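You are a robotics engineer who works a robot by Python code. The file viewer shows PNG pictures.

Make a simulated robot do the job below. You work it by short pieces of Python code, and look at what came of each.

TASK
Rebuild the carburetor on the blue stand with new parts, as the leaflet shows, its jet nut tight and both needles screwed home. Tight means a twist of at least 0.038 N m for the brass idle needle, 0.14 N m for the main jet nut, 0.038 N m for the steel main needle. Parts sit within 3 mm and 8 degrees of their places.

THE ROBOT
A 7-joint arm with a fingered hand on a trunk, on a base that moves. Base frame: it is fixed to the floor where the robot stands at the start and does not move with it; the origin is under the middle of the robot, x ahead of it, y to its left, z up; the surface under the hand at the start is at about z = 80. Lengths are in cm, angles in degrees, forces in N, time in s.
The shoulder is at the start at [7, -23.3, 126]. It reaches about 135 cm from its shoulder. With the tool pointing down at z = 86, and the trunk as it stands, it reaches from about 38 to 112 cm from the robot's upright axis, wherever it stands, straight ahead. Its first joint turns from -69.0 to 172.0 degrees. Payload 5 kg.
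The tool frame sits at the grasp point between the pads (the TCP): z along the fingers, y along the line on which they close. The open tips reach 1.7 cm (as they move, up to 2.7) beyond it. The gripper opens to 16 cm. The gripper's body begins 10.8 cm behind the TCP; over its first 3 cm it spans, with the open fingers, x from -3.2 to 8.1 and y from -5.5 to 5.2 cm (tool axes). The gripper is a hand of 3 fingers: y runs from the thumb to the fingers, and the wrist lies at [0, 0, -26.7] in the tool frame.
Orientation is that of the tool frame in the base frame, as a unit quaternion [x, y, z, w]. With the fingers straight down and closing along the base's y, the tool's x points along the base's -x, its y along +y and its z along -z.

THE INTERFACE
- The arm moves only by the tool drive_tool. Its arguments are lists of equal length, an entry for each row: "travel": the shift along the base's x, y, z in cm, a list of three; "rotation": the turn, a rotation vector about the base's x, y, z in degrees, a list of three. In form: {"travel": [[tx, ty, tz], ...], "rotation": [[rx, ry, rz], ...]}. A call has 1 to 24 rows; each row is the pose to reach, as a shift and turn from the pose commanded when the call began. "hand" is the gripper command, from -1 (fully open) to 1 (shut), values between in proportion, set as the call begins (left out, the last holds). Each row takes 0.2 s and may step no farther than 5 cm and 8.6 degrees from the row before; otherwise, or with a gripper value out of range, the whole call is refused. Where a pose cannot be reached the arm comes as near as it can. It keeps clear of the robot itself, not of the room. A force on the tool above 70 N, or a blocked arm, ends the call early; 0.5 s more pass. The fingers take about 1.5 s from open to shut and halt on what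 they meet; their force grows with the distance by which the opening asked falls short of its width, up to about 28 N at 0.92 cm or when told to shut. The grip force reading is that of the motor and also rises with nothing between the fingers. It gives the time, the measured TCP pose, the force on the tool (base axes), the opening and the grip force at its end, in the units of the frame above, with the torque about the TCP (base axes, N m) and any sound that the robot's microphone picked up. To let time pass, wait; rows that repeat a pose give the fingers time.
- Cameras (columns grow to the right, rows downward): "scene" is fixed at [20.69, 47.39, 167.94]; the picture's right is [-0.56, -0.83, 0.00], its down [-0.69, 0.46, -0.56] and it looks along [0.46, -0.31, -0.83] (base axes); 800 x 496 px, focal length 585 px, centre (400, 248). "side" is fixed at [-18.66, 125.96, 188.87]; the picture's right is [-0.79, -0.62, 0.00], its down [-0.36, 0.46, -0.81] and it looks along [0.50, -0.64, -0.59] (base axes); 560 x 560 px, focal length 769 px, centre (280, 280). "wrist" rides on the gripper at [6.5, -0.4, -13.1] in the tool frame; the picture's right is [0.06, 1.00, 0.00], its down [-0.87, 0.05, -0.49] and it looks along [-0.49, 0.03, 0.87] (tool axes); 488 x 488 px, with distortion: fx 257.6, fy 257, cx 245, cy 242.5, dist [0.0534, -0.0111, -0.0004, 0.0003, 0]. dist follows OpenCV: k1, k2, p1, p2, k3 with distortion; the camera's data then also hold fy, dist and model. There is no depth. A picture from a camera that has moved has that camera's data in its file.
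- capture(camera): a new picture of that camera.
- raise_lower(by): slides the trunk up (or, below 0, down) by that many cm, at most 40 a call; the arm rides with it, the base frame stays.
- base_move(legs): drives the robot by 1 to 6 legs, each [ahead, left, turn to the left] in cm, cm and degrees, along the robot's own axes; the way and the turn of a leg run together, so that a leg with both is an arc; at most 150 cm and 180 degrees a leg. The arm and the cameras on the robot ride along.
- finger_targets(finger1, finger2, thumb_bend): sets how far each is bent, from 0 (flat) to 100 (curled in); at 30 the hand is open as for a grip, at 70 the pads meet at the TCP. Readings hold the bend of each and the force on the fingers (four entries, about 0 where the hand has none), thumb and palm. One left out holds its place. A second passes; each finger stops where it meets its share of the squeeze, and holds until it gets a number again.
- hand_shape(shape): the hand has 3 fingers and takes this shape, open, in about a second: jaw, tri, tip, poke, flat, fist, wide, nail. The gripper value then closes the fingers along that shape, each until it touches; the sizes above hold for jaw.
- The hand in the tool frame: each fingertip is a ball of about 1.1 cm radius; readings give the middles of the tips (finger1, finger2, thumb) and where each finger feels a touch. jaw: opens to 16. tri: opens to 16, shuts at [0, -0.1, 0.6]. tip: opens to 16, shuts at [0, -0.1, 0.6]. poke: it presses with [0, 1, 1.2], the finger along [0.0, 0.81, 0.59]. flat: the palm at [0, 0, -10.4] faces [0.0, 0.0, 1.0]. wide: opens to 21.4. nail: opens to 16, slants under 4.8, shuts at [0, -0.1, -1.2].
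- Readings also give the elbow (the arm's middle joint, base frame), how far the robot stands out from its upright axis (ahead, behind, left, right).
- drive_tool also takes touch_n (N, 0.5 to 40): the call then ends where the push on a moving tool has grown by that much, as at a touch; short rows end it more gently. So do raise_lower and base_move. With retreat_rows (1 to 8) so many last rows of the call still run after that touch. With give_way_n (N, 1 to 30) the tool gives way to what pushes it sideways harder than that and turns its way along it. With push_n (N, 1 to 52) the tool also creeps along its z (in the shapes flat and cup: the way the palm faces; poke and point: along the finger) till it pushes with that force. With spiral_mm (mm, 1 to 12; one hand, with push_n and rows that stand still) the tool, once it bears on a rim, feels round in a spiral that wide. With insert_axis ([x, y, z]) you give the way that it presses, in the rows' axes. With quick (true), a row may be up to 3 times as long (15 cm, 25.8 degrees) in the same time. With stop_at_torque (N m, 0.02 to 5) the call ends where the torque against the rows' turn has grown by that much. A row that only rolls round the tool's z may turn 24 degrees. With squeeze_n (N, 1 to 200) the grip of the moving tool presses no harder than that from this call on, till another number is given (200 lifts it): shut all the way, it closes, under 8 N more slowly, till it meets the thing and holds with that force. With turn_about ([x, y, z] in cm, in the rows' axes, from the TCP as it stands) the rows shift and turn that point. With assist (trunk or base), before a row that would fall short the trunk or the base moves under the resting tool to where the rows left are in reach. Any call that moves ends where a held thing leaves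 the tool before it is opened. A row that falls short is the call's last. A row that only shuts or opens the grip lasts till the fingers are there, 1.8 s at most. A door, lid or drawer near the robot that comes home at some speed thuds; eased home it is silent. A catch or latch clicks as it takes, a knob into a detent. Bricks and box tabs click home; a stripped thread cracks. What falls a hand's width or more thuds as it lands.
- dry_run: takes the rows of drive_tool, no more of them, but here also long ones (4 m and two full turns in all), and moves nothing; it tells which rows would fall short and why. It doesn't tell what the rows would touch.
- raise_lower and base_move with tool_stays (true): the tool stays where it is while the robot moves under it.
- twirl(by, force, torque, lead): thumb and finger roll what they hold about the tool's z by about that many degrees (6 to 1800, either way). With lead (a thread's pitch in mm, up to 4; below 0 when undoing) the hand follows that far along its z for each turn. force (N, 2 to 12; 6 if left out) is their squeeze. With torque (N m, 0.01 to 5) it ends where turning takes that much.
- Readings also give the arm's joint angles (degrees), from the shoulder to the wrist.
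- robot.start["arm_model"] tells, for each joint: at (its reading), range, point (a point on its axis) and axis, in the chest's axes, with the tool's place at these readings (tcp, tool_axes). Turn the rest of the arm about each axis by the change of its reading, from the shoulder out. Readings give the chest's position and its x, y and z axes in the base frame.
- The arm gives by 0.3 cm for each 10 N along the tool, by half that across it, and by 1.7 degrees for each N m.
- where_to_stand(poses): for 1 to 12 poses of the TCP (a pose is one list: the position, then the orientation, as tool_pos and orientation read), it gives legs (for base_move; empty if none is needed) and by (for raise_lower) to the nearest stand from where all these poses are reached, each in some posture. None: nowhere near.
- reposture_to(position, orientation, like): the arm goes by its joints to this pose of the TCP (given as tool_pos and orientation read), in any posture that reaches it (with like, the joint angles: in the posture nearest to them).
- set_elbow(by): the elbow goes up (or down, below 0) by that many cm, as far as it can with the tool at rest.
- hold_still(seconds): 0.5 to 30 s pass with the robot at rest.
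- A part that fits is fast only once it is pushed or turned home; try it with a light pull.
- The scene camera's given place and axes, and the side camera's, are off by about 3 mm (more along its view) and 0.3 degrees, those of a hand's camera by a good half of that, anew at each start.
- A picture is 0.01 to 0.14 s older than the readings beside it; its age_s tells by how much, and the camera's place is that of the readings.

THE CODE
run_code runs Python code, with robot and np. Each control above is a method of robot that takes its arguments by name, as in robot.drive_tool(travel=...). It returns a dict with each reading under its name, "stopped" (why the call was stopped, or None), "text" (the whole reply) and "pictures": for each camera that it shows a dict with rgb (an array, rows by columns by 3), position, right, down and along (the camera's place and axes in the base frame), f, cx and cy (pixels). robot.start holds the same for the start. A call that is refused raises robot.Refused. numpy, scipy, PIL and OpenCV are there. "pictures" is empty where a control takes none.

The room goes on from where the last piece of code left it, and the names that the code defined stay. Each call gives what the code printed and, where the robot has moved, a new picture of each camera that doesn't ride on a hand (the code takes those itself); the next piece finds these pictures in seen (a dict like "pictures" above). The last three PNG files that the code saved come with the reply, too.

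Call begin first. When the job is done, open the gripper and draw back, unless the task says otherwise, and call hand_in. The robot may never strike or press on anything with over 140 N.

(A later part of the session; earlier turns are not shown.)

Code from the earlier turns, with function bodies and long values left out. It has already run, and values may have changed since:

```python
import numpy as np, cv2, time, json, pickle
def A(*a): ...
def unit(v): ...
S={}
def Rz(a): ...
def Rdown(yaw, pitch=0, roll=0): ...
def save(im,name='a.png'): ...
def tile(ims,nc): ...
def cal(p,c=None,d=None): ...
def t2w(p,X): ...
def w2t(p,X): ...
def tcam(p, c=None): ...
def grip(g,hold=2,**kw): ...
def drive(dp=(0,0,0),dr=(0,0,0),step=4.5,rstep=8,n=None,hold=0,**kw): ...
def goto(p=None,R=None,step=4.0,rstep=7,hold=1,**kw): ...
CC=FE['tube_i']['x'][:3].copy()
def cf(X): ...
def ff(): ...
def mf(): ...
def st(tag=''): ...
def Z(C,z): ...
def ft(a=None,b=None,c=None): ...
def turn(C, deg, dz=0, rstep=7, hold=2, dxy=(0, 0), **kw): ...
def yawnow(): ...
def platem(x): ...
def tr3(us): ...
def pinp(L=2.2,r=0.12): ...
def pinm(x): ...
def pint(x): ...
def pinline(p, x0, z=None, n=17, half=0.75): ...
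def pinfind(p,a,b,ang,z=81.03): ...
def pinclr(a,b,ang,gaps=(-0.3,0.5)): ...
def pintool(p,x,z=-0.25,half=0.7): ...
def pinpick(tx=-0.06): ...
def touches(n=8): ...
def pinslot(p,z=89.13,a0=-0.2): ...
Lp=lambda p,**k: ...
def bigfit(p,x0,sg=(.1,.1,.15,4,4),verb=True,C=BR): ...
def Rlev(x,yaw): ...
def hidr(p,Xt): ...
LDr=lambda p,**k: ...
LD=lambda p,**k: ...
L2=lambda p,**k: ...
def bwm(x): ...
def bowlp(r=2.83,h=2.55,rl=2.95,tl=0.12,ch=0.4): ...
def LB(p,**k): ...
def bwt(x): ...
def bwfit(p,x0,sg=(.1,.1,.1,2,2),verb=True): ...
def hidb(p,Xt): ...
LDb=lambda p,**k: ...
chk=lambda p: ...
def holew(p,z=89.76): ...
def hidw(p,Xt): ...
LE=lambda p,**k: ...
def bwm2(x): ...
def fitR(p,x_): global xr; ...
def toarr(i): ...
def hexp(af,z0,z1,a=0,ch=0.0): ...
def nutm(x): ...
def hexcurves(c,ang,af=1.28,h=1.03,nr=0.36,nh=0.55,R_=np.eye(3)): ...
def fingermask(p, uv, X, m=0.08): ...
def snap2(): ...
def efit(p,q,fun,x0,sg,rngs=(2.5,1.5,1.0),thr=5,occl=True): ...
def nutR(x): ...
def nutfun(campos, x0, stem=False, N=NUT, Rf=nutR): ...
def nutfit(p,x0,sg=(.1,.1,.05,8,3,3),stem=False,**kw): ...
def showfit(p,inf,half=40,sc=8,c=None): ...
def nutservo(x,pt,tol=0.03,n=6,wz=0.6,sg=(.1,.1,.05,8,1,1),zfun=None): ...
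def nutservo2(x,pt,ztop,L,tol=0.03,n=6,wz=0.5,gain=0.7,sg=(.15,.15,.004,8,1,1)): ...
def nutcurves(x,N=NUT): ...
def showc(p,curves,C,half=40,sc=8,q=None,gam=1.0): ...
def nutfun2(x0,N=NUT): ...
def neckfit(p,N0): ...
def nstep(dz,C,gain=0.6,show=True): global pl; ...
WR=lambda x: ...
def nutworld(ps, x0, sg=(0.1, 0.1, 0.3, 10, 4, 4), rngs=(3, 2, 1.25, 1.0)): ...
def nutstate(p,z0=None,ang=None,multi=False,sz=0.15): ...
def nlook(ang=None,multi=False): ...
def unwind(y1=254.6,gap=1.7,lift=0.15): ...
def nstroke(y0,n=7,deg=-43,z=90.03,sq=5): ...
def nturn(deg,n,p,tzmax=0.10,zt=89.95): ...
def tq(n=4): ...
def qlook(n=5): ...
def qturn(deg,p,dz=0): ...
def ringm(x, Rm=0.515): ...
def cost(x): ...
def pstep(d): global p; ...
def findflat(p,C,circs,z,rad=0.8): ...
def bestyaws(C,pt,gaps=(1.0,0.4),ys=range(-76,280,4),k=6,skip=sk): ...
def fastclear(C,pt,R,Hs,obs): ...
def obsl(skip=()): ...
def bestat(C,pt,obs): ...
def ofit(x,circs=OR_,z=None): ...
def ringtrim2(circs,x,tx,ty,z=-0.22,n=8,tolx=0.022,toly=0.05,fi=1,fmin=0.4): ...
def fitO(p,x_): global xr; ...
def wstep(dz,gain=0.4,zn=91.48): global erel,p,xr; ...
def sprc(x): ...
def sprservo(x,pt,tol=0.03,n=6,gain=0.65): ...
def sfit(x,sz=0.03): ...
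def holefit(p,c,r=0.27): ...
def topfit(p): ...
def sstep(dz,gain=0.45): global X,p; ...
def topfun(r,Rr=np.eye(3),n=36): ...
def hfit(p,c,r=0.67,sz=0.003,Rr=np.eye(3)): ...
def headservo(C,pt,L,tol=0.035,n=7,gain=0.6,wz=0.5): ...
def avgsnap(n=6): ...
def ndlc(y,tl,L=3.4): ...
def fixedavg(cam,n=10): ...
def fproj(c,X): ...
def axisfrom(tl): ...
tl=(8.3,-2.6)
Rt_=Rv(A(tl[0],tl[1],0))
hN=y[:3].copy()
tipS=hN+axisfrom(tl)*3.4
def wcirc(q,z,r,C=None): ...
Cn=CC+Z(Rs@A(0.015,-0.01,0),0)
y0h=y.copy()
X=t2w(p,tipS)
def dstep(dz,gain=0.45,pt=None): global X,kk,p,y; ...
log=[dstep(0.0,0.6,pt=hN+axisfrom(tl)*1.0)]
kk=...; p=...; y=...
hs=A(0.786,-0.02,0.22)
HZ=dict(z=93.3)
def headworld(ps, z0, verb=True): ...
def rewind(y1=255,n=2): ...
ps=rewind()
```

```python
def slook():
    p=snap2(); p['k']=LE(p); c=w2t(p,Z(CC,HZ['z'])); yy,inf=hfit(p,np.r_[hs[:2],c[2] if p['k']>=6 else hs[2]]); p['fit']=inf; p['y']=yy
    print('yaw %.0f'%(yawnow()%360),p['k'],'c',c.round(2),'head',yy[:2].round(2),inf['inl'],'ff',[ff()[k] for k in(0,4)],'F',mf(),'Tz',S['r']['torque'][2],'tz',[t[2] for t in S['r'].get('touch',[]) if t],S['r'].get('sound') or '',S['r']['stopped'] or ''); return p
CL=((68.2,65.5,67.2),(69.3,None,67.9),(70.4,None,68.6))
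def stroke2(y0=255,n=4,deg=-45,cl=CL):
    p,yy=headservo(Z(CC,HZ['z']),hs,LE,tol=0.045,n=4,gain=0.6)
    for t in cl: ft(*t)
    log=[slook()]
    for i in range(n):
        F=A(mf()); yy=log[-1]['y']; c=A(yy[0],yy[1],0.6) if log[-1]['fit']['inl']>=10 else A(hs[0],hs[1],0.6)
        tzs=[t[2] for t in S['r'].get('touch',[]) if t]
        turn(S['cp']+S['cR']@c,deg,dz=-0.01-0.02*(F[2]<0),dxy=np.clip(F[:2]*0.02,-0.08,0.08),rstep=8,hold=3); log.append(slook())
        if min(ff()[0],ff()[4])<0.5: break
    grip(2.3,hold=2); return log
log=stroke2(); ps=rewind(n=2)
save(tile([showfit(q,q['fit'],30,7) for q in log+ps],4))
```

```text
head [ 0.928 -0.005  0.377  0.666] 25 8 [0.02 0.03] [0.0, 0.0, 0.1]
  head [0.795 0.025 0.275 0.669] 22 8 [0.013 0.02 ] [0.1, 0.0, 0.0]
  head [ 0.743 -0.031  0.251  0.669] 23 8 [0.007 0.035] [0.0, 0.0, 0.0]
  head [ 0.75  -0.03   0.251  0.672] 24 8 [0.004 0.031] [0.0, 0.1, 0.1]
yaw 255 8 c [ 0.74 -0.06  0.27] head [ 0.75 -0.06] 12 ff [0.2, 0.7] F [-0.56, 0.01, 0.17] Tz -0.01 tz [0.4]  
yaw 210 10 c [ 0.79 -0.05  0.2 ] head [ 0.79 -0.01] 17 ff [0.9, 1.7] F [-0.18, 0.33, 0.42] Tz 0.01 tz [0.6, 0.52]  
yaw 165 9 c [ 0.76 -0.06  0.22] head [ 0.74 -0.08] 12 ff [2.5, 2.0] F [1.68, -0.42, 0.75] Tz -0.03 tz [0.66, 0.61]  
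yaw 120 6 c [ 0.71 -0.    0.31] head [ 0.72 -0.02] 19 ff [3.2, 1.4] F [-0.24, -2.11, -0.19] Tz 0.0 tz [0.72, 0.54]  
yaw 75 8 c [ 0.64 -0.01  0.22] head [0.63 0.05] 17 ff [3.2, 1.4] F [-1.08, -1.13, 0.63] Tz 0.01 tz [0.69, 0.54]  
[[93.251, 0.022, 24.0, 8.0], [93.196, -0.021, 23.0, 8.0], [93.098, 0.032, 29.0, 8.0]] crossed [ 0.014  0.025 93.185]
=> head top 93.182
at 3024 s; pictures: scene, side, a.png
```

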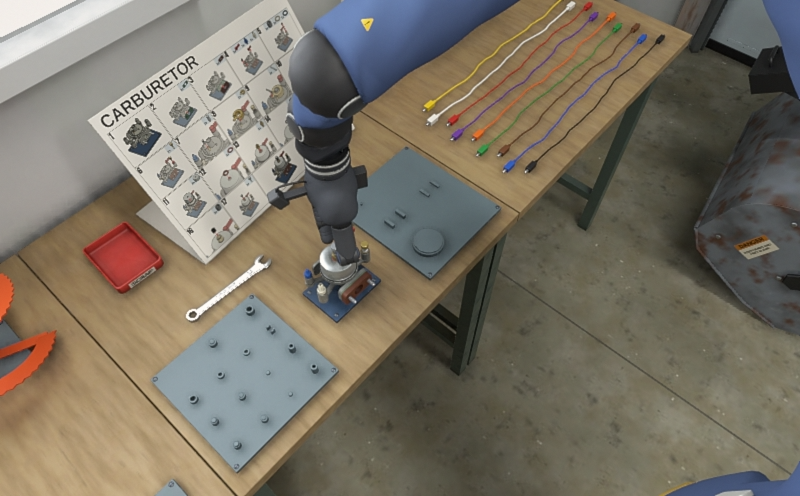

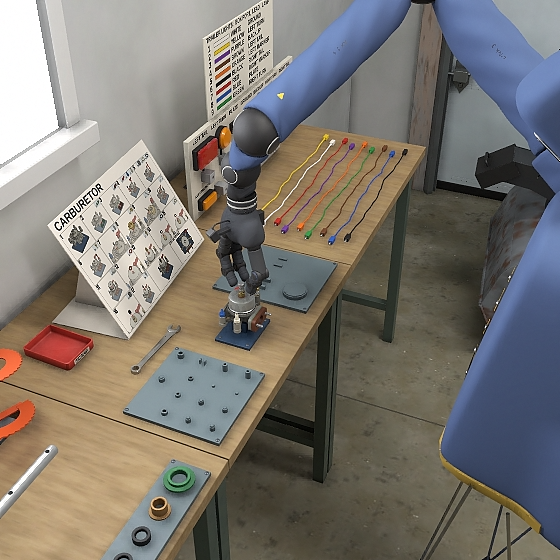

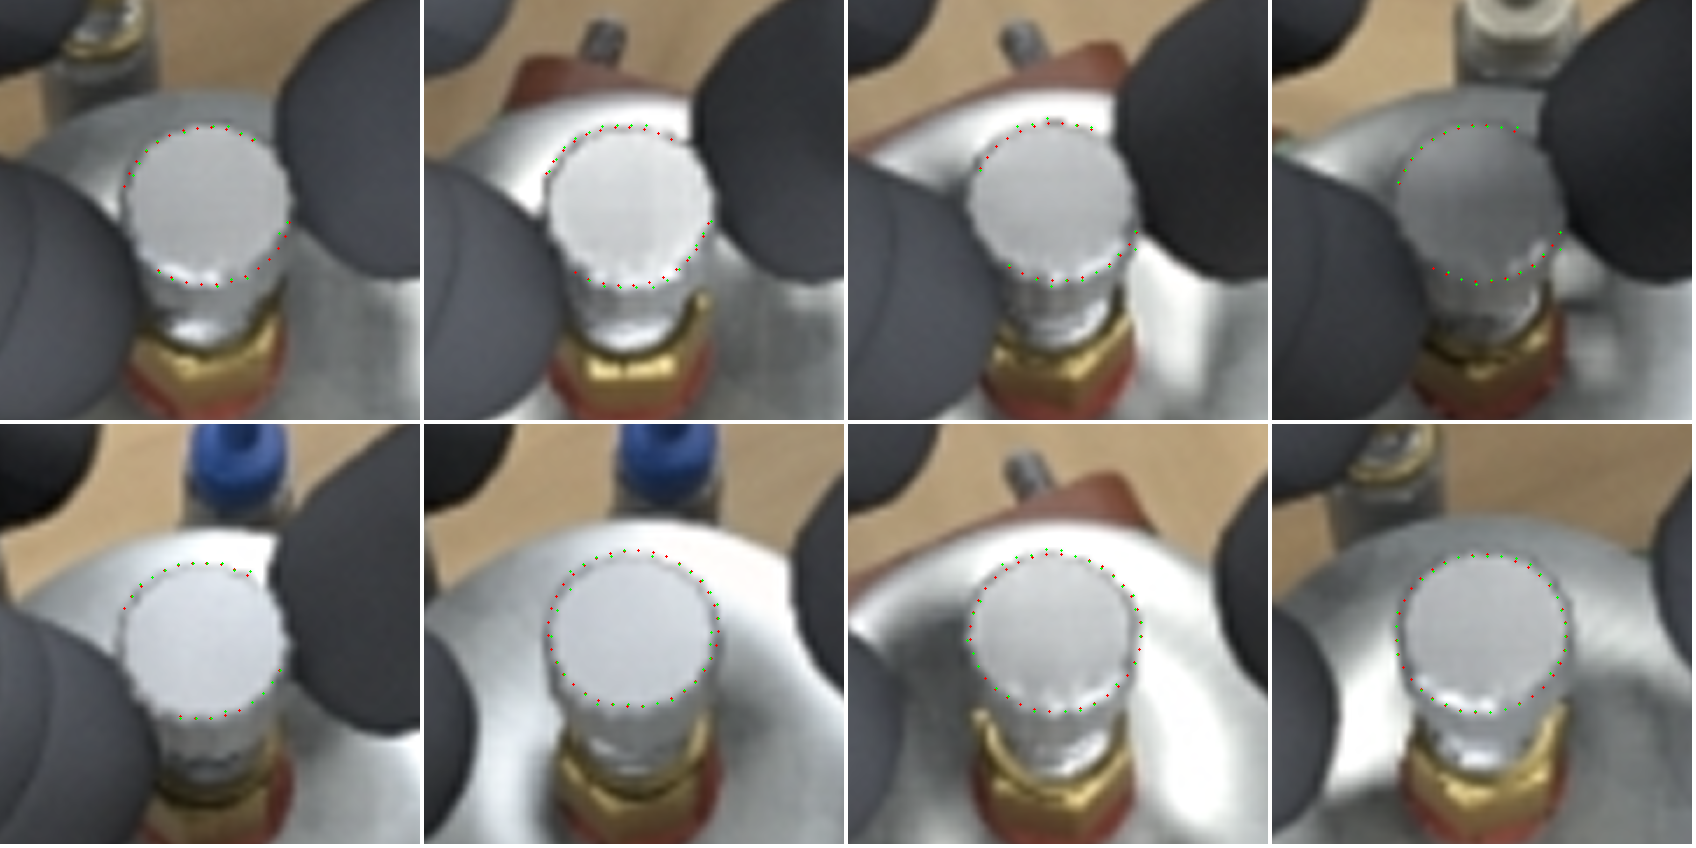

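```python
import inspect
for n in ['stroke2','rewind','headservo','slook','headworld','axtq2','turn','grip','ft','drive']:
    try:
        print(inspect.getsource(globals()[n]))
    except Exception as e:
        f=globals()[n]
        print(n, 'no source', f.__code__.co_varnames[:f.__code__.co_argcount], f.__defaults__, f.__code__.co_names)
print(CL, HZ, hs)
st()
```

```text
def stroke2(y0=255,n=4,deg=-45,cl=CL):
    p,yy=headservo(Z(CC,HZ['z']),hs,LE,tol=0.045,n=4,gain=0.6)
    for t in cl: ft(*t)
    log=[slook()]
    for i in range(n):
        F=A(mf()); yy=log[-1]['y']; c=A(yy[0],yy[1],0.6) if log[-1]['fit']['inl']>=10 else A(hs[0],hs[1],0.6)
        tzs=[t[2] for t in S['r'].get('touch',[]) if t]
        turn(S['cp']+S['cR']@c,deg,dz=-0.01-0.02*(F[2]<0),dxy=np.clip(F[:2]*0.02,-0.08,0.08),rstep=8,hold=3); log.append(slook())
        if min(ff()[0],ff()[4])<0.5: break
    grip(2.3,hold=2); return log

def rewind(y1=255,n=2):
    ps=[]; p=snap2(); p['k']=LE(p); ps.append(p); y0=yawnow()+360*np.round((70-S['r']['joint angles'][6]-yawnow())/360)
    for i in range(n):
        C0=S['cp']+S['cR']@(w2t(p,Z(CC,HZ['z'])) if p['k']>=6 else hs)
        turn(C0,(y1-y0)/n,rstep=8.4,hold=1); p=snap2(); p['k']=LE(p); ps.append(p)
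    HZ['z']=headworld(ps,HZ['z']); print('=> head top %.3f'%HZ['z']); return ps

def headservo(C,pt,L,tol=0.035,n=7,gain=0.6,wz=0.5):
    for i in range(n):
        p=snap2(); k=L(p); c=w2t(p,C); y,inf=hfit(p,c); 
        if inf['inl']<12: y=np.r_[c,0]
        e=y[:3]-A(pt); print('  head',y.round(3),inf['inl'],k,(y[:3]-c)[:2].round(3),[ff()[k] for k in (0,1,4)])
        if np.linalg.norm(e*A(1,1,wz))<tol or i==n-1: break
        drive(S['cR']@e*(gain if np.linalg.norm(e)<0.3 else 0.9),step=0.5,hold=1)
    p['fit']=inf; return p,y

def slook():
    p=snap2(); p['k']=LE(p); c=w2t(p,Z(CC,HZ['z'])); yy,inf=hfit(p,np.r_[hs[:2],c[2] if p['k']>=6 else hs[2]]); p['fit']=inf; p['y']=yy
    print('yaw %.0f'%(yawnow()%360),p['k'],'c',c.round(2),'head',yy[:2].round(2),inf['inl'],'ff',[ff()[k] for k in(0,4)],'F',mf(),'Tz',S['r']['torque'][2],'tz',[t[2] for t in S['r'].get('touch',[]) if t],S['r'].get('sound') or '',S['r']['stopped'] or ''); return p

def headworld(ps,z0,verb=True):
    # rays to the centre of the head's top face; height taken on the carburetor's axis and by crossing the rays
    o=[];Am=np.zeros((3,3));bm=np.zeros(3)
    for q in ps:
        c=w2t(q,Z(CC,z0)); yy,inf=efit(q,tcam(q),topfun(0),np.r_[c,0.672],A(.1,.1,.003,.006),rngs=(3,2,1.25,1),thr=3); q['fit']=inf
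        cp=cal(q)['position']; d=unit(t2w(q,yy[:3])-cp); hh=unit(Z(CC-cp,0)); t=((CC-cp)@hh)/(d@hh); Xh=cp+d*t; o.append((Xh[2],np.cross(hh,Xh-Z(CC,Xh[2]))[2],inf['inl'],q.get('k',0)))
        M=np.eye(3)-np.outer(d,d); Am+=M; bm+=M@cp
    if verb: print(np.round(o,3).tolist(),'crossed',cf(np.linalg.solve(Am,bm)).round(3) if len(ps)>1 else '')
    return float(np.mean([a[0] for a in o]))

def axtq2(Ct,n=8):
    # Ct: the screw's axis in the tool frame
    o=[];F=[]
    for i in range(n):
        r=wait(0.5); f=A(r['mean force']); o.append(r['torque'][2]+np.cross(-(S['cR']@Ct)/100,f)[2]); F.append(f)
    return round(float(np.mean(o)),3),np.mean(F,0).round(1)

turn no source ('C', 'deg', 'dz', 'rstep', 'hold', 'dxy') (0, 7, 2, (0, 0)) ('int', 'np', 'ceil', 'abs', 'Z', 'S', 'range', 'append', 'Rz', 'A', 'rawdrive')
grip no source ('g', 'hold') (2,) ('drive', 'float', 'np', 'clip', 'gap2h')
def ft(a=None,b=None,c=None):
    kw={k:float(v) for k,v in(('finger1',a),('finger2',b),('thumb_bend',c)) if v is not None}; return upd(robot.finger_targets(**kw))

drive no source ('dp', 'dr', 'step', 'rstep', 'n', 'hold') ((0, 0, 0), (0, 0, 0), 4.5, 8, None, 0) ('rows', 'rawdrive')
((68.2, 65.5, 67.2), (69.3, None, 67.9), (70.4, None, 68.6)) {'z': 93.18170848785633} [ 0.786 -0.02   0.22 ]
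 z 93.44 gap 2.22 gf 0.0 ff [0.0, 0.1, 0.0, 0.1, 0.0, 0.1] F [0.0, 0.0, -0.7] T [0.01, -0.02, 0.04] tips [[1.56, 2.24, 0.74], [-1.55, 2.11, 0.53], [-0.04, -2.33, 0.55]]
at 3024 s; pictures: none, as the robot has not moved
```

```python
grip(2.3,squeeze_n=8)
log=stroke2(); ps=rewind(n=2)
save(tile([showfit(p,p['fit'],70,3) for p in log+ps],4)) if False else None
try:
    ims=[showfit(p,p['fit'],60,3) for p in log+ps]
    print(type(ims[0]), getattr(ims[0],'shape',None))
except Exception as e: print(e)
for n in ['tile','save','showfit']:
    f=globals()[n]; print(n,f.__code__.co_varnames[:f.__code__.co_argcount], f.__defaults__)
```

```text
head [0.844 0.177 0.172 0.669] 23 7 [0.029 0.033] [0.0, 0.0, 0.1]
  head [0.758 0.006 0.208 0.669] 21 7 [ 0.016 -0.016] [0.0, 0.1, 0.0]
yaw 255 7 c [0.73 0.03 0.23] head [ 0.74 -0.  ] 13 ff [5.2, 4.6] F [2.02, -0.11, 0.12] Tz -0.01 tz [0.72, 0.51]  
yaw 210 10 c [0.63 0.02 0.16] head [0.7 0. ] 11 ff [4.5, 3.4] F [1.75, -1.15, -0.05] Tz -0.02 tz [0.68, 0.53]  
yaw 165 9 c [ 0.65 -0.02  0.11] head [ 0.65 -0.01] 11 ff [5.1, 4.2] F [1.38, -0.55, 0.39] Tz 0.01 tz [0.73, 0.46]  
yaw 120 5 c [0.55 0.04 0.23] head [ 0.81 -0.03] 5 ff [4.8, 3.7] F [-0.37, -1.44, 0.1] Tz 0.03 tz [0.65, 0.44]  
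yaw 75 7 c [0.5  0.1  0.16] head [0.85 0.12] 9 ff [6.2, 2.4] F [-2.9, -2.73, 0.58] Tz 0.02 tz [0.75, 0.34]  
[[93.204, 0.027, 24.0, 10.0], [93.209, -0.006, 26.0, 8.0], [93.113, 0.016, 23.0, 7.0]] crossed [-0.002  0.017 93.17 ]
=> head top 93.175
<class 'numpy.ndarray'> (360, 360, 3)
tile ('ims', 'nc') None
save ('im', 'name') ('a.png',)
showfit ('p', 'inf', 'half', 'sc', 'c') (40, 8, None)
at 3043 s; pictures: scene, side
```

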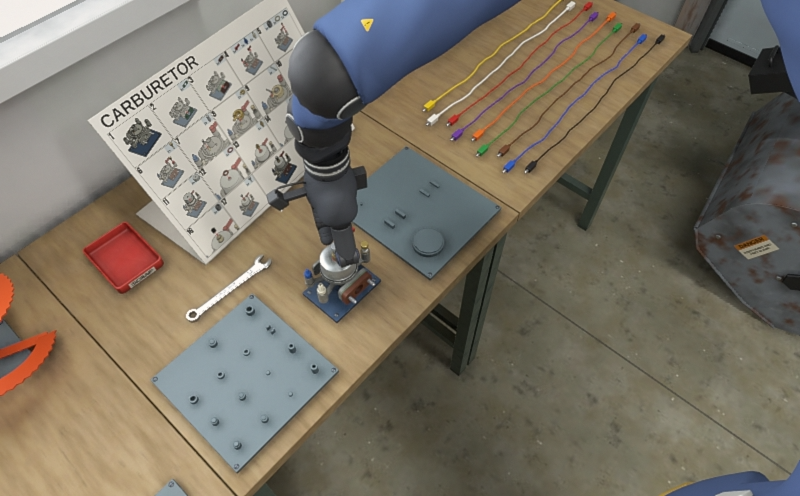

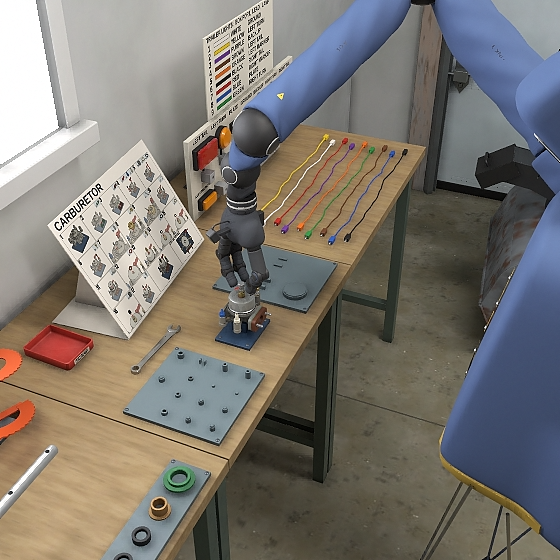

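```python
save(tile(ims,4),'a.png')
log=stroke2(); ps=rewind(n=2)
save(tile([showfit(p,p['fit'],60,3) for p in log+ps],4),'b.png')
```

```text
head [0.722 0.305 0.157 0.671] 27 7 [0.028 0.013] [0.0, 0.0, 0.0]
  head [ 0.785 -0.067  0.128  0.668] 24 8 [0.044 0.027] [0.0, 0.0, 0.1]
  head [0.79  0.015 0.218 0.671] 22 8 [0.037 0.039] [0.1, 0.0, 0.1]
yaw 255 7 c [0.74 0.02 0.24] head [0.78 0.03] 9 ff [4.0, 5.8] F [-0.25, 0.29, 0.39] Tz 0.03 tz [0.76, 0.44]  
yaw 210 10 c [0.62 0.02 0.23] head [ 0.68 -0.  ] 12 ff [4.8, 1.8] F [2.96, -0.85, 0.16] Tz 0.0 tz [0.7, 0.51]  
yaw 165 9 c [ 0.67 -0.05  0.16] head [ 0.65 -0.03] 11 ff [4.9, 4.1] F [1.9, 0.09, 0.24] Tz -0.01 tz [0.73, 0.51]  
yaw 120 6 c [0.54 0.03 0.3 ] head [ 0.82 -0.03] 6 ff [5.5, 3.4] F [0.81, -2.56, 0.58] Tz -0.02 tz [0.71, 0.43]  
yaw 75 8 c [0.5  0.08 0.24] head [0.86 0.01] 8 ff [5.5, 2.9] F [-2.43, -1.83, 0.35] Tz -0.04 tz [0.7, 0.4]  
[[93.177, 0.018, 24.0, 10.0], [93.186, -0.014, 21.0, 9.0], [93.087, 0.017, 19.0, 7.0]] crossed [ 0.002  0.018 93.146]
=> head top 93.150
at 3061 s; pictures: scene, side, a.png, b.png
```

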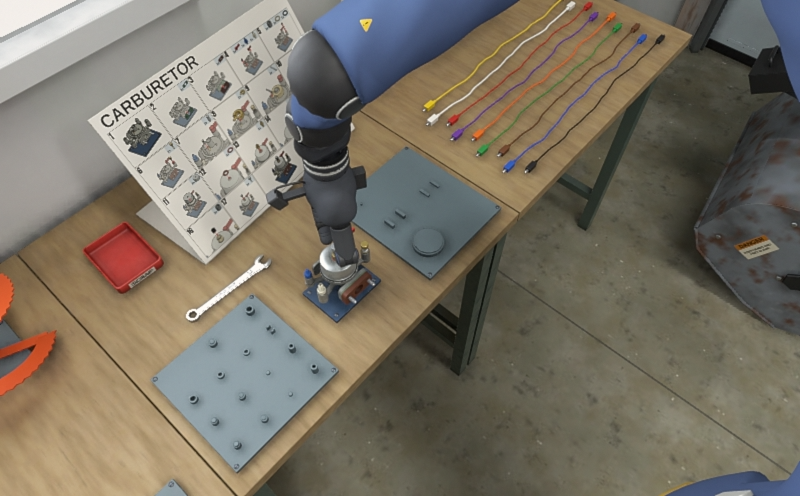

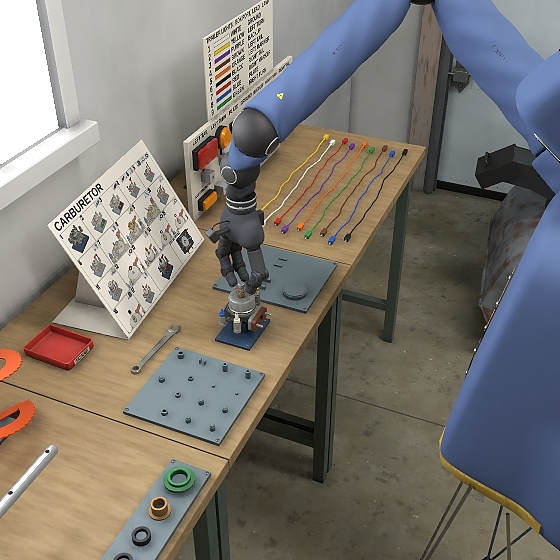

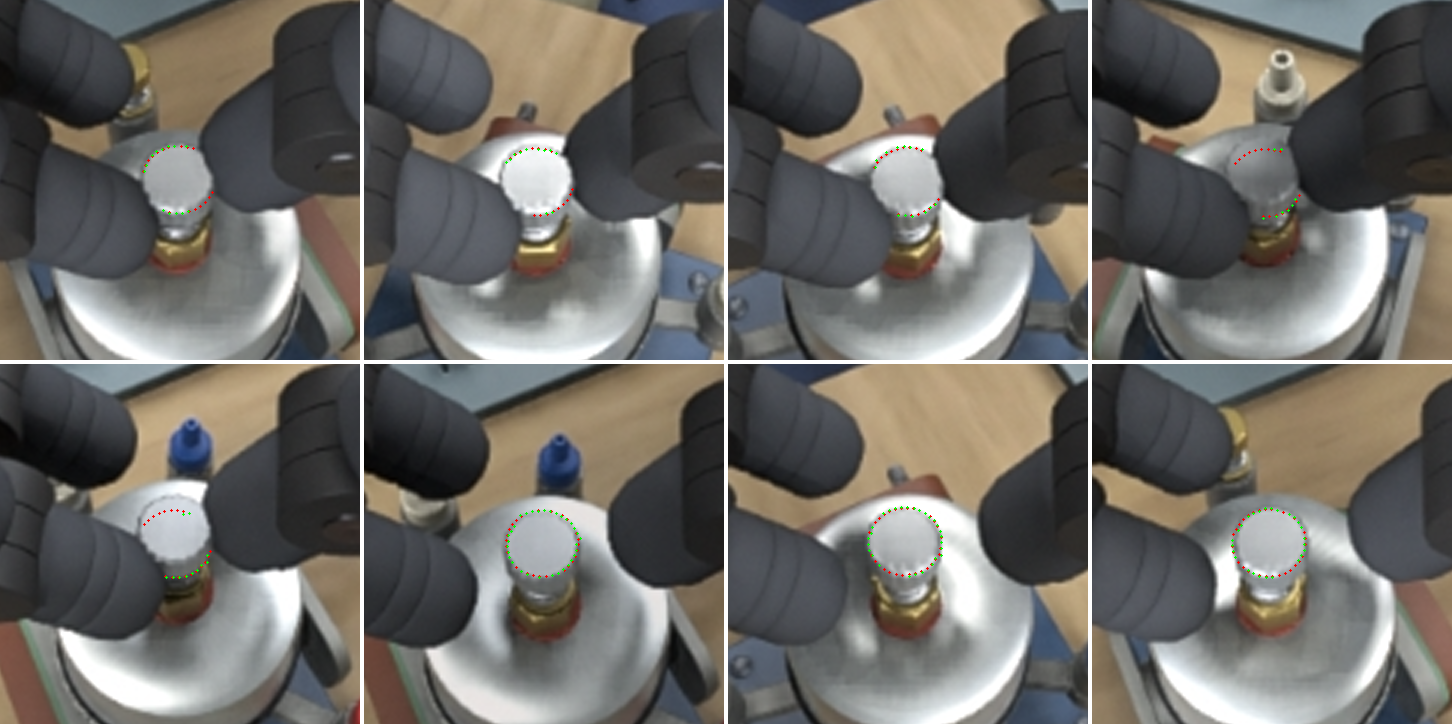

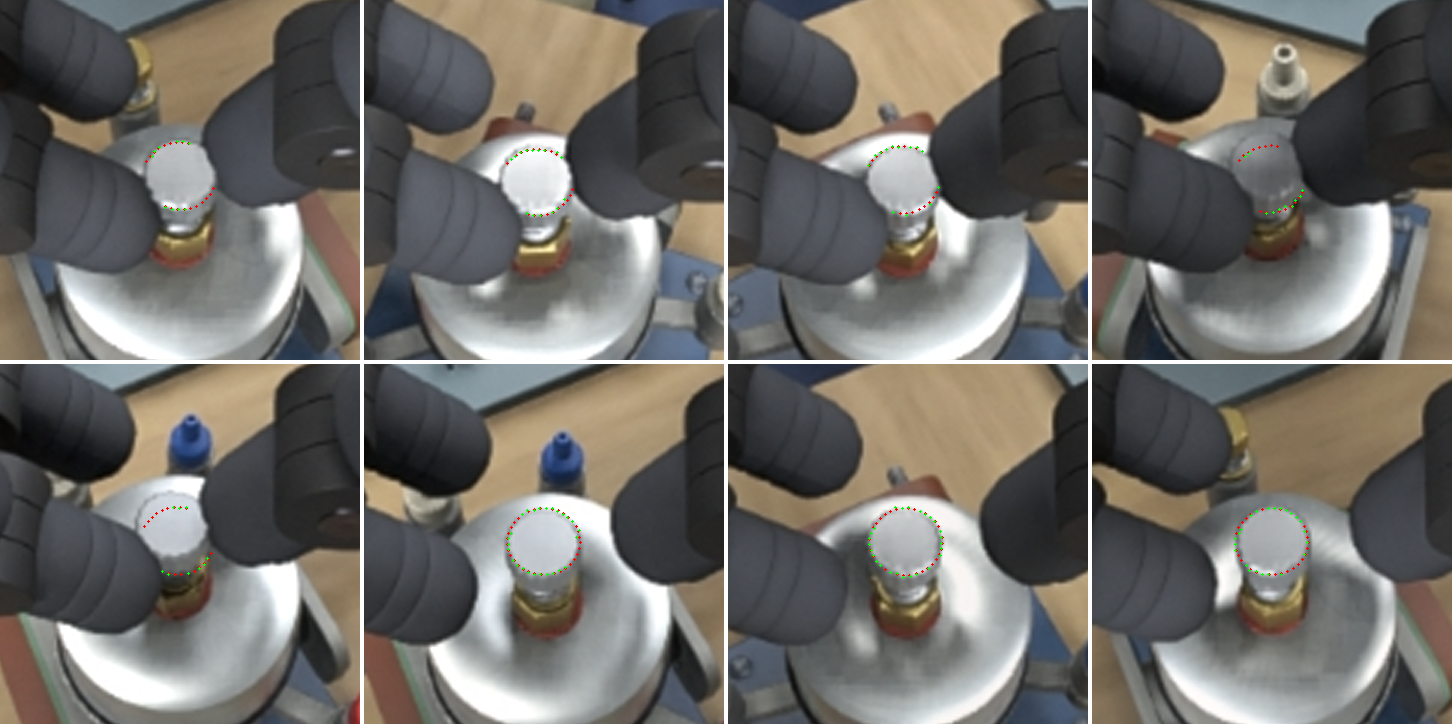

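```python
def slook():
    p=snap2(); p['k']=LE(p); c=w2t(p,Z(CC,HZ['z'])); c0=c if p['k']>=5 else hs
    yy,inf=hfit(p,np.r_[c0[0]+0.03,c0[1],c0[2]]); p['fit']=inf; p['y']=yy; p['c']=c
    print('yaw %.0f'%(yawnow()%360),p['k'],'c',c.round(2),'head',yy[:2].round(2),inf['inl'],'ff',[ff()[k] for k in(0,4)],'F',mf(),'Tz',S['r']['torque'][2],'tz',[t[2] for t in S['r'].get('touch',[]) if t],S['r'].get('sound') or '',S['r']['stopped'] or ''); return p
FFW=[-0.09,0.02,-0.10,-0.05]
def stroke3(n=4,deg=-45,cl=CL):
    p,yy=headservo(Z(CC,HZ['z']),hs,LE,tol=0.045,n=4,gain=0.6)
    for t in cl: ft(*t)
    log=[slook()]
    for i in range(n):
        F=A(mf()); q=log[-1]; cx=q['c'][0]+0.03 if q['k']>=5 else hs[0]
        ex=np.clip((cx-hs[0])*0.6+FFW[i]*0.8,-0.15,0.15)
        d=Rz(deg)@S['cR']@A(ex,0,0)
        turn(S['cp']+S['cR']@A(cx,hs[1],0.6),deg,dz=-0.01-0.02*(F[2]<0),dxy=d[:2]+np.clip(F[:2]*0.015,-0.06,0.06),rstep=8,hold=3); log.append(slook())
        if min(ff()[0],ff()[4])<0.5: break
    grip(2.3,hold=2); return log
print(type(Rz(10)))
log=stroke3(); ps=rewind(n=2)
save(tile([showfit(p,p['fit'],60,3) for p in log+ps],4),'b.png')
```

```text
<class 'numpy.ndarray'>
  head [0.657 0.265 0.221 0.668] 21 8 [0.027 0.019] [0.1, 0.1, 0.1]
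  head [ 0.714 -0.03   0.279  0.671] 29 8 [0.034 0.026] [0.0, 0.0, 0.1]
  head [ 0.75  -0.025  0.241  0.669] 23 8 [0.022 0.023] [0.0, 0.0, 0.1]
yaw 255 7 c [ 0.71 -0.01  0.26] head [ 0.74 -0.03] 10 ff [4.0, 3.9] F [0.8, 0.39, 0.93] Tz 0.0 tz [0.67, 0.49]  
yaw 210 10 c [ 0.79 -0.07  0.2 ] head [ 0.77 -0.04] 12 ff [4.7, 3.0] F [2.36, -0.16, 0.56] Tz 0.01 tz [0.74, 0.58]  
yaw 165 9 c [ 0.7  -0.03  0.21] head [ 0.7  -0.03] 14 ff [3.8, 3.1] F [1.0, -0.87, -0.27] Tz 0.0 tz [0.74, 0.5]  
yaw 120 7 c [0.67 0.01 0.32] head [ 0.71 -0.01] 17 ff [5.7, 2.3] F [-0.38, -3.18, 0.05] Tz -0.03 tz [0.68, 0.54]  
yaw 75 7 c [ 0.73 -0.07  0.19] head [ 0.75 -0.02] 19 ff [4.8, 2.9] F [-1.6, -1.31, 0.58] Tz -0.01 tz [0.71, 0.5]  
[[93.149, 0.029, 25.0, 9.0], [93.136, -0.022, 24.0, 9.0], [93.078, 0.025, 24.0, 7.0]] crossed [ 0.005  0.018 93.118]
=> head top 93.121
at 3080 s; pictures: scene, side, b.png
```

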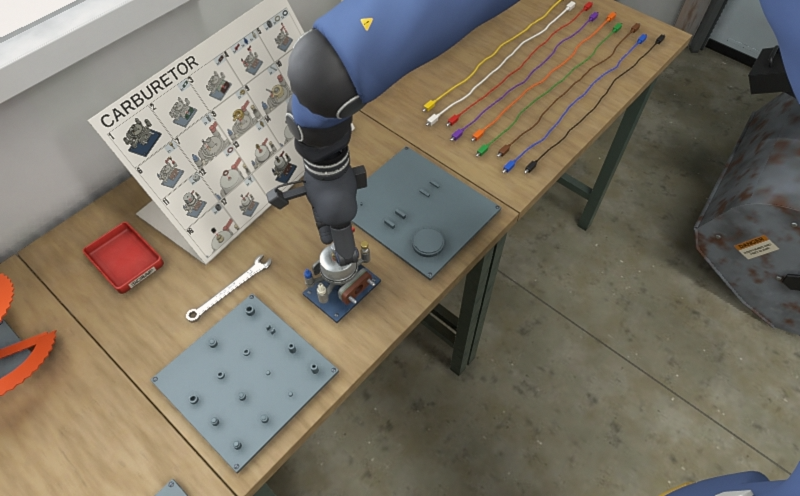

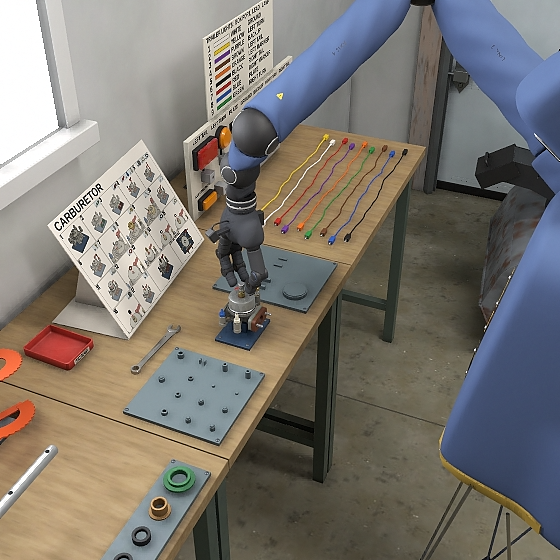

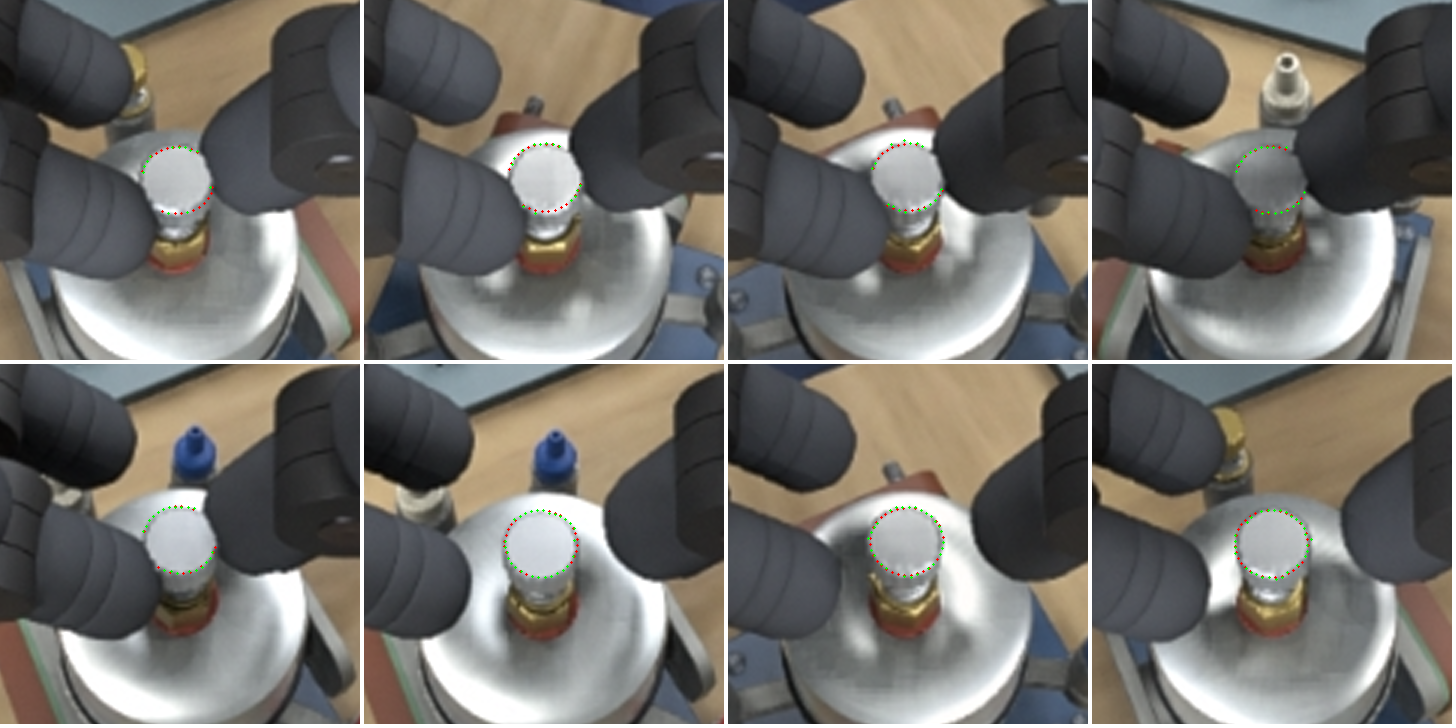

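```python
for j in range(3):
    log=stroke3(); ps=rewind(n=2)
save(tile([showfit(p,p['fit'],60,3) for p in log+ps],4),'b.png')
```

```text
head [0.722 0.089 0.167 0.668] 25 7 [0.021 0.023] [0.0, 0.0, 0.1]
  head [0.824 0.009 0.16  0.67 ] 22 7 [ 0.053 -0.003] [0.0, 0.1, 0.0]
  head [0.807 0.077 0.238 0.668] 27 7 [0.025 0.026] [0.0, 0.0, 0.0]
  head [ 0.815 -0.024  0.173  0.666] 23 9 [0.049 0.015] [0.1, 0.0, 0.0]
yaw 255 9 c [ 0.76 -0.05  0.18] head [ 0.81 -0.08] 15 ff [4.3, 4.1] F [1.57, -0.1, 0.37] Tz -0.01 tz [0.73, 0.43]  
yaw 210 10 c [ 0.73 -0.01  0.17] head [0.72 0.01] 18 ff [4.5, 3.5] F [0.28, -1.05, -0.08] Tz 0.02 tz [0.65, 0.47]  
yaw 165 9 c [ 0.69 -0.03  0.18] head [ 0.7  -0.07] 15 ff [3.9, 3.0] F [0.66, -0.76, 0.15] Tz 0.01 tz [0.68, 0.49]  
yaw 120 7 c [ 0.73 -0.1   0.21] head [ 0.74 -0.13] 16 ff [5.5, 3.5] F [0.52, -3.09, 0.26] Tz -0.02 tz [0.71, 0.51]  
yaw 75 8 c [ 0.75 -0.07  0.15] head [ 0.77 -0.02] 14 ff [5.2, 2.3] F [-2.38, -1.15, -0.02] Tz -0.03 tz [0.7, 0.47]  
[[93.038, -0.018, 24.0, 9.0], [93.082, -0.031, 24.0, 9.0], [93.045, 0.021, 26.0, 7.0]] crossed [ 0.015  0.004 93.065]
=> head top 93.055
  head [ 0.881 -0.086  0.203  0.67 ] 24 8 [0.003 0.017] [0.1, 0.0, 0.0]
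  head [ 0.794 -0.029  0.191  0.671] 26 7 [0.027 0.026] [0.0, 0.0, 0.0]
yaw 255 8 c [ 0.75 -0.05  0.25] head [ 0.78 -0.02] 18 ff [2.6, 1.2] F [1.06, -0.12, 0.36] Tz -0.03 tz [0.69, 0.52]  
yaw 210 10 c [0.84 0.04 0.21] head [0.85 0.09] 17 ff [5.9, 2.4] F [4.14, 0.09, 0.17] Tz 0.0 tz [0.66, 0.46]  
yaw 165 9 c [ 0.82 -0.03  0.24] head [ 0.8  -0.04] 13 ff [4.6, 3.6] F [0.5, -0.91, 0.35] Tz -0.01 tz [0.71, 0.48]  
yaw 120 7 c [0.77 0.04 0.32] head [ 0.75 -0.  ] 12 ff [5.0, 3.0] F [-1.17, -1.92, 0.28] Tz -0.02 tz [0.67, 0.38]  
yaw 75 8 c [ 0.8  -0.01  0.29] head [0.79 0.04] 18 ff [4.8, 3.1] F [-1.52, -1.42, -0.21] Tz 0.04 tz [0.7, 0.44]  
[[93.076, 0.055, 24.0, 10.0], [93.062, -0.013, 21.0, 8.0], [92.973, 0.034, 27.0, 8.0]] crossed [-0.003  0.022 93.028]
=> head top 93.037
  head [0.896 0.125 0.251 0.672] 25 8 [0.032 0.03 ] [0.1, 0.1, 0.1]
  head [0.848 0.022 0.257 0.669] 20 8 [0.039 0.02 ] [0.0, 0.0, 0.1]
  head [0.853 0.007 0.242 0.669] 22 8 [ 0.035 -0.001] [0.0, 0.0, 0.0]
  head [ 0.787 -0.027  0.226  0.67 ] 27 8 [0.045 0.033] [0.0, 0.1, 0.1]
yaw 255 8 c [ 0.75 -0.12  0.23] head [ 0.79 -0.11] 12 ff [3.1, 1.5] F [0.73, -0.18, 0.5] Tz -0.05 tz [0.69, 0.49]  
yaw 210 10 c [ 0.8  -0.05  0.21] head [ 0.78 -0.03] 16 ff [5.0, 3.6] F [2.12, 0.7, 0.96] Tz -0.01 tz [0.73, 0.55]  
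yaw 165 9 c [ 0.75 -0.05  0.23] head [ 0.76 -0.05] 9 ff [5.1, 3.6] F [-0.68, -1.27, 0.51] Tz 0.0 tz [0.72, 0.64]  
yaw 120 7 c [0.76 0.03 0.16] head [0.79 0.03] 19 ff [5.1, 2.4] F [-0.77, -3.46, 0.84] Tz 0.0 tz [0.73, 0.58]  
yaw 88 7 c [ 0.78 -0.13  0.16] head [ 0.77 -0.12] 11 ff [3.5, 2.2] F [-1.6, -0.3, 0.6] Tz 0.01 tz [0.67, 0.57]  stopped in row 6: the held thing left the tool; the commanded pose is now the measured one
[[93.003, -0.007, 23.0, 10.0], [92.996, -0.024, 24.0, 8.0], [92.889, 0.041, 24.0, 7.0]] crossed [ 0.022  0.016 92.978]
=> head top 92.963
at 3135 s; pictures: scene, side, b.png
```

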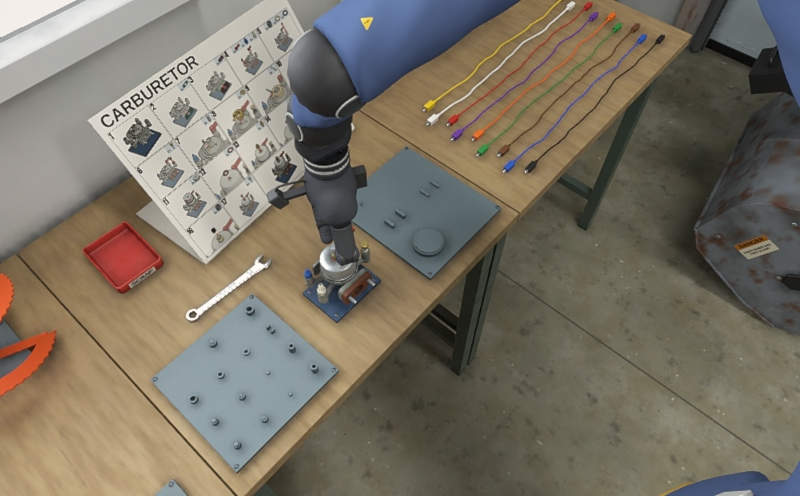

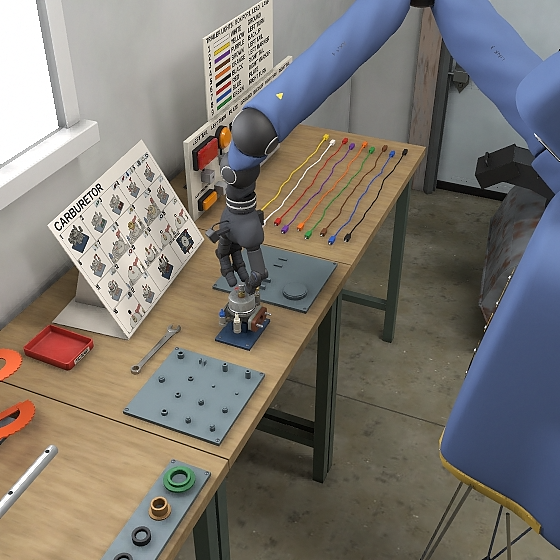

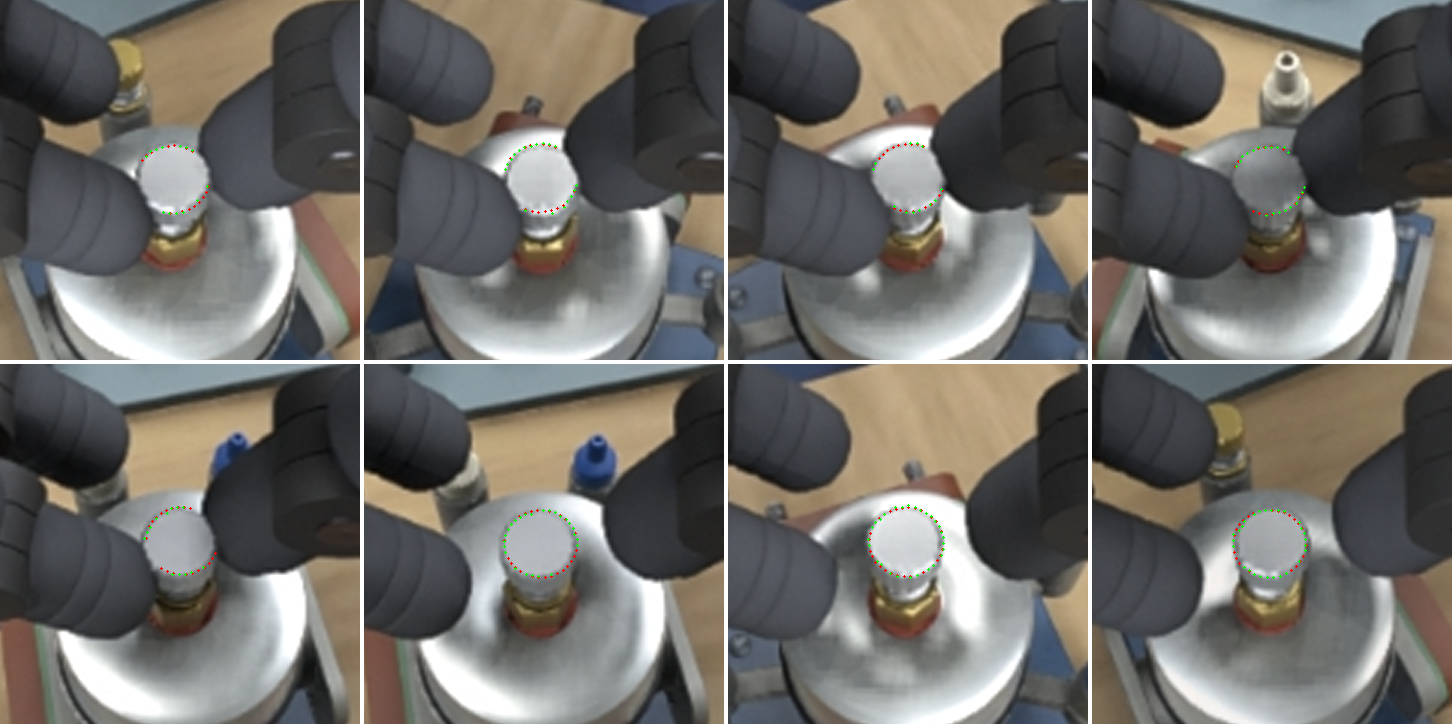

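```python
for j in range(2):
    log=stroke3(); ps=rewind(n=2)
save(tile([showfit(p,p['fit'],60,3) for p in log+ps],4),'b.png')
```

```text
head [ 0.788 -0.003  0.272  0.668] 23 7 [0.037 0.02 ] [0.1, 0.0, 0.1]
yaw 255 8 c [ 0.75 -0.01  0.25] head [ 0.78 -0.01] 16 ff [4.2, 3.9] F [1.97, 0.25, 0.39] Tz -0.03 tz [0.69, 0.55]  
yaw 210 10 c [ 0.82 -0.1   0.16] head [ 0.76 -0.09] 18 ff [4.8, 1.9] F [2.22, -1.18, 0.2] Tz 0.0 tz [0.69, 0.38]  
yaw 165 8 c [ 0.73 -0.    0.21] head [ 0.72 -0.02] 15 ff [4.2, 3.1] F [0.29, -1.01, 1.55] Tz -0.03 tz [0.75, 0.53]  
yaw 120 7 c [ 0.71 -0.02  0.29] head [ 0.71 -0.03] 19 ff [5.4, 2.5] F [-0.26, -2.88, 1.44] Tz 0.01 tz [0.71, 0.57]  
yaw 75 8 c [ 0.73 -0.03  0.22] head [ 0.7  -0.03] 14 ff [5.5, 2.3] F [-2.49, -1.81, 0.92] Tz 0.01 tz [0.68, 0.64]  
[[93.024, 0.043, 24.0, 9.0], [92.946, -0.007, 23.0, 9.0], [92.891, 0.048, 26.0, 7.0]] crossed [ 0.012  0.017 92.957]
=> head top 92.954
  head [0.883 0.182 0.219 0.668] 26 6 [0.025 0.05 ] [0.0, 0.0, 0.1]
  head [0.819 0.082 0.242 0.671] 22 7 [0.017 0.043] [0.0, 0.1, 0.1]
  head [0.767 0.012 0.195 0.666] 22 8 [0.022 0.034] [0.0, 0.0, 0.0]
yaw 255 7 c [ 0.74 -0.    0.22] head [0.77 0.03] 11 ff [3.5, 3.3] F [1.22, 0.21, 0.38] Tz 0.01 tz [0.85, 0.62]  
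yaw 210 10 c [ 0.78 -0.03  0.19] head [0.79 0.02] 14 ff [4.4, 3.3] F [1.21, 0.29, 0.76] Tz 0.0 tz [0.74, 0.52]  
yaw 165 9 c [ 0.75 -0.05  0.2 ] head [ 0.75 -0.07] 13 ff [4.0, 3.7] F [-0.17, -0.87, 0.59] Tz 0.01 tz [0.7, 0.51]  
yaw 120 6 c [ 0.79 -0.02  0.17] head [ 0.78 -0.04] 17 ff [5.5, 2.5] F [-1.0, -3.75, 0.7] Tz 0.01 tz [0.74, 0.61]  
yaw 75 7 c [ 0.64 -0.08  0.11] head [ 0.67 -0.02] 22 ff [4.2, 2.6] F [-3.74, -2.4, -0.11] Tz 0.0 tz [0.59, 0.62]  stopped in row 9: the held thing left the tool; the commanded pose is now the measured one
[[92.939, 0.06, 25.0, 9.0], [92.953, -0.021, 24.0, 9.0], [92.873, 0.022, 24.0, 8.0]] crossed [-0.01   0.024 92.908]
=> head top 92.922
at 3171 s; pictures: scene, side, b.png
```

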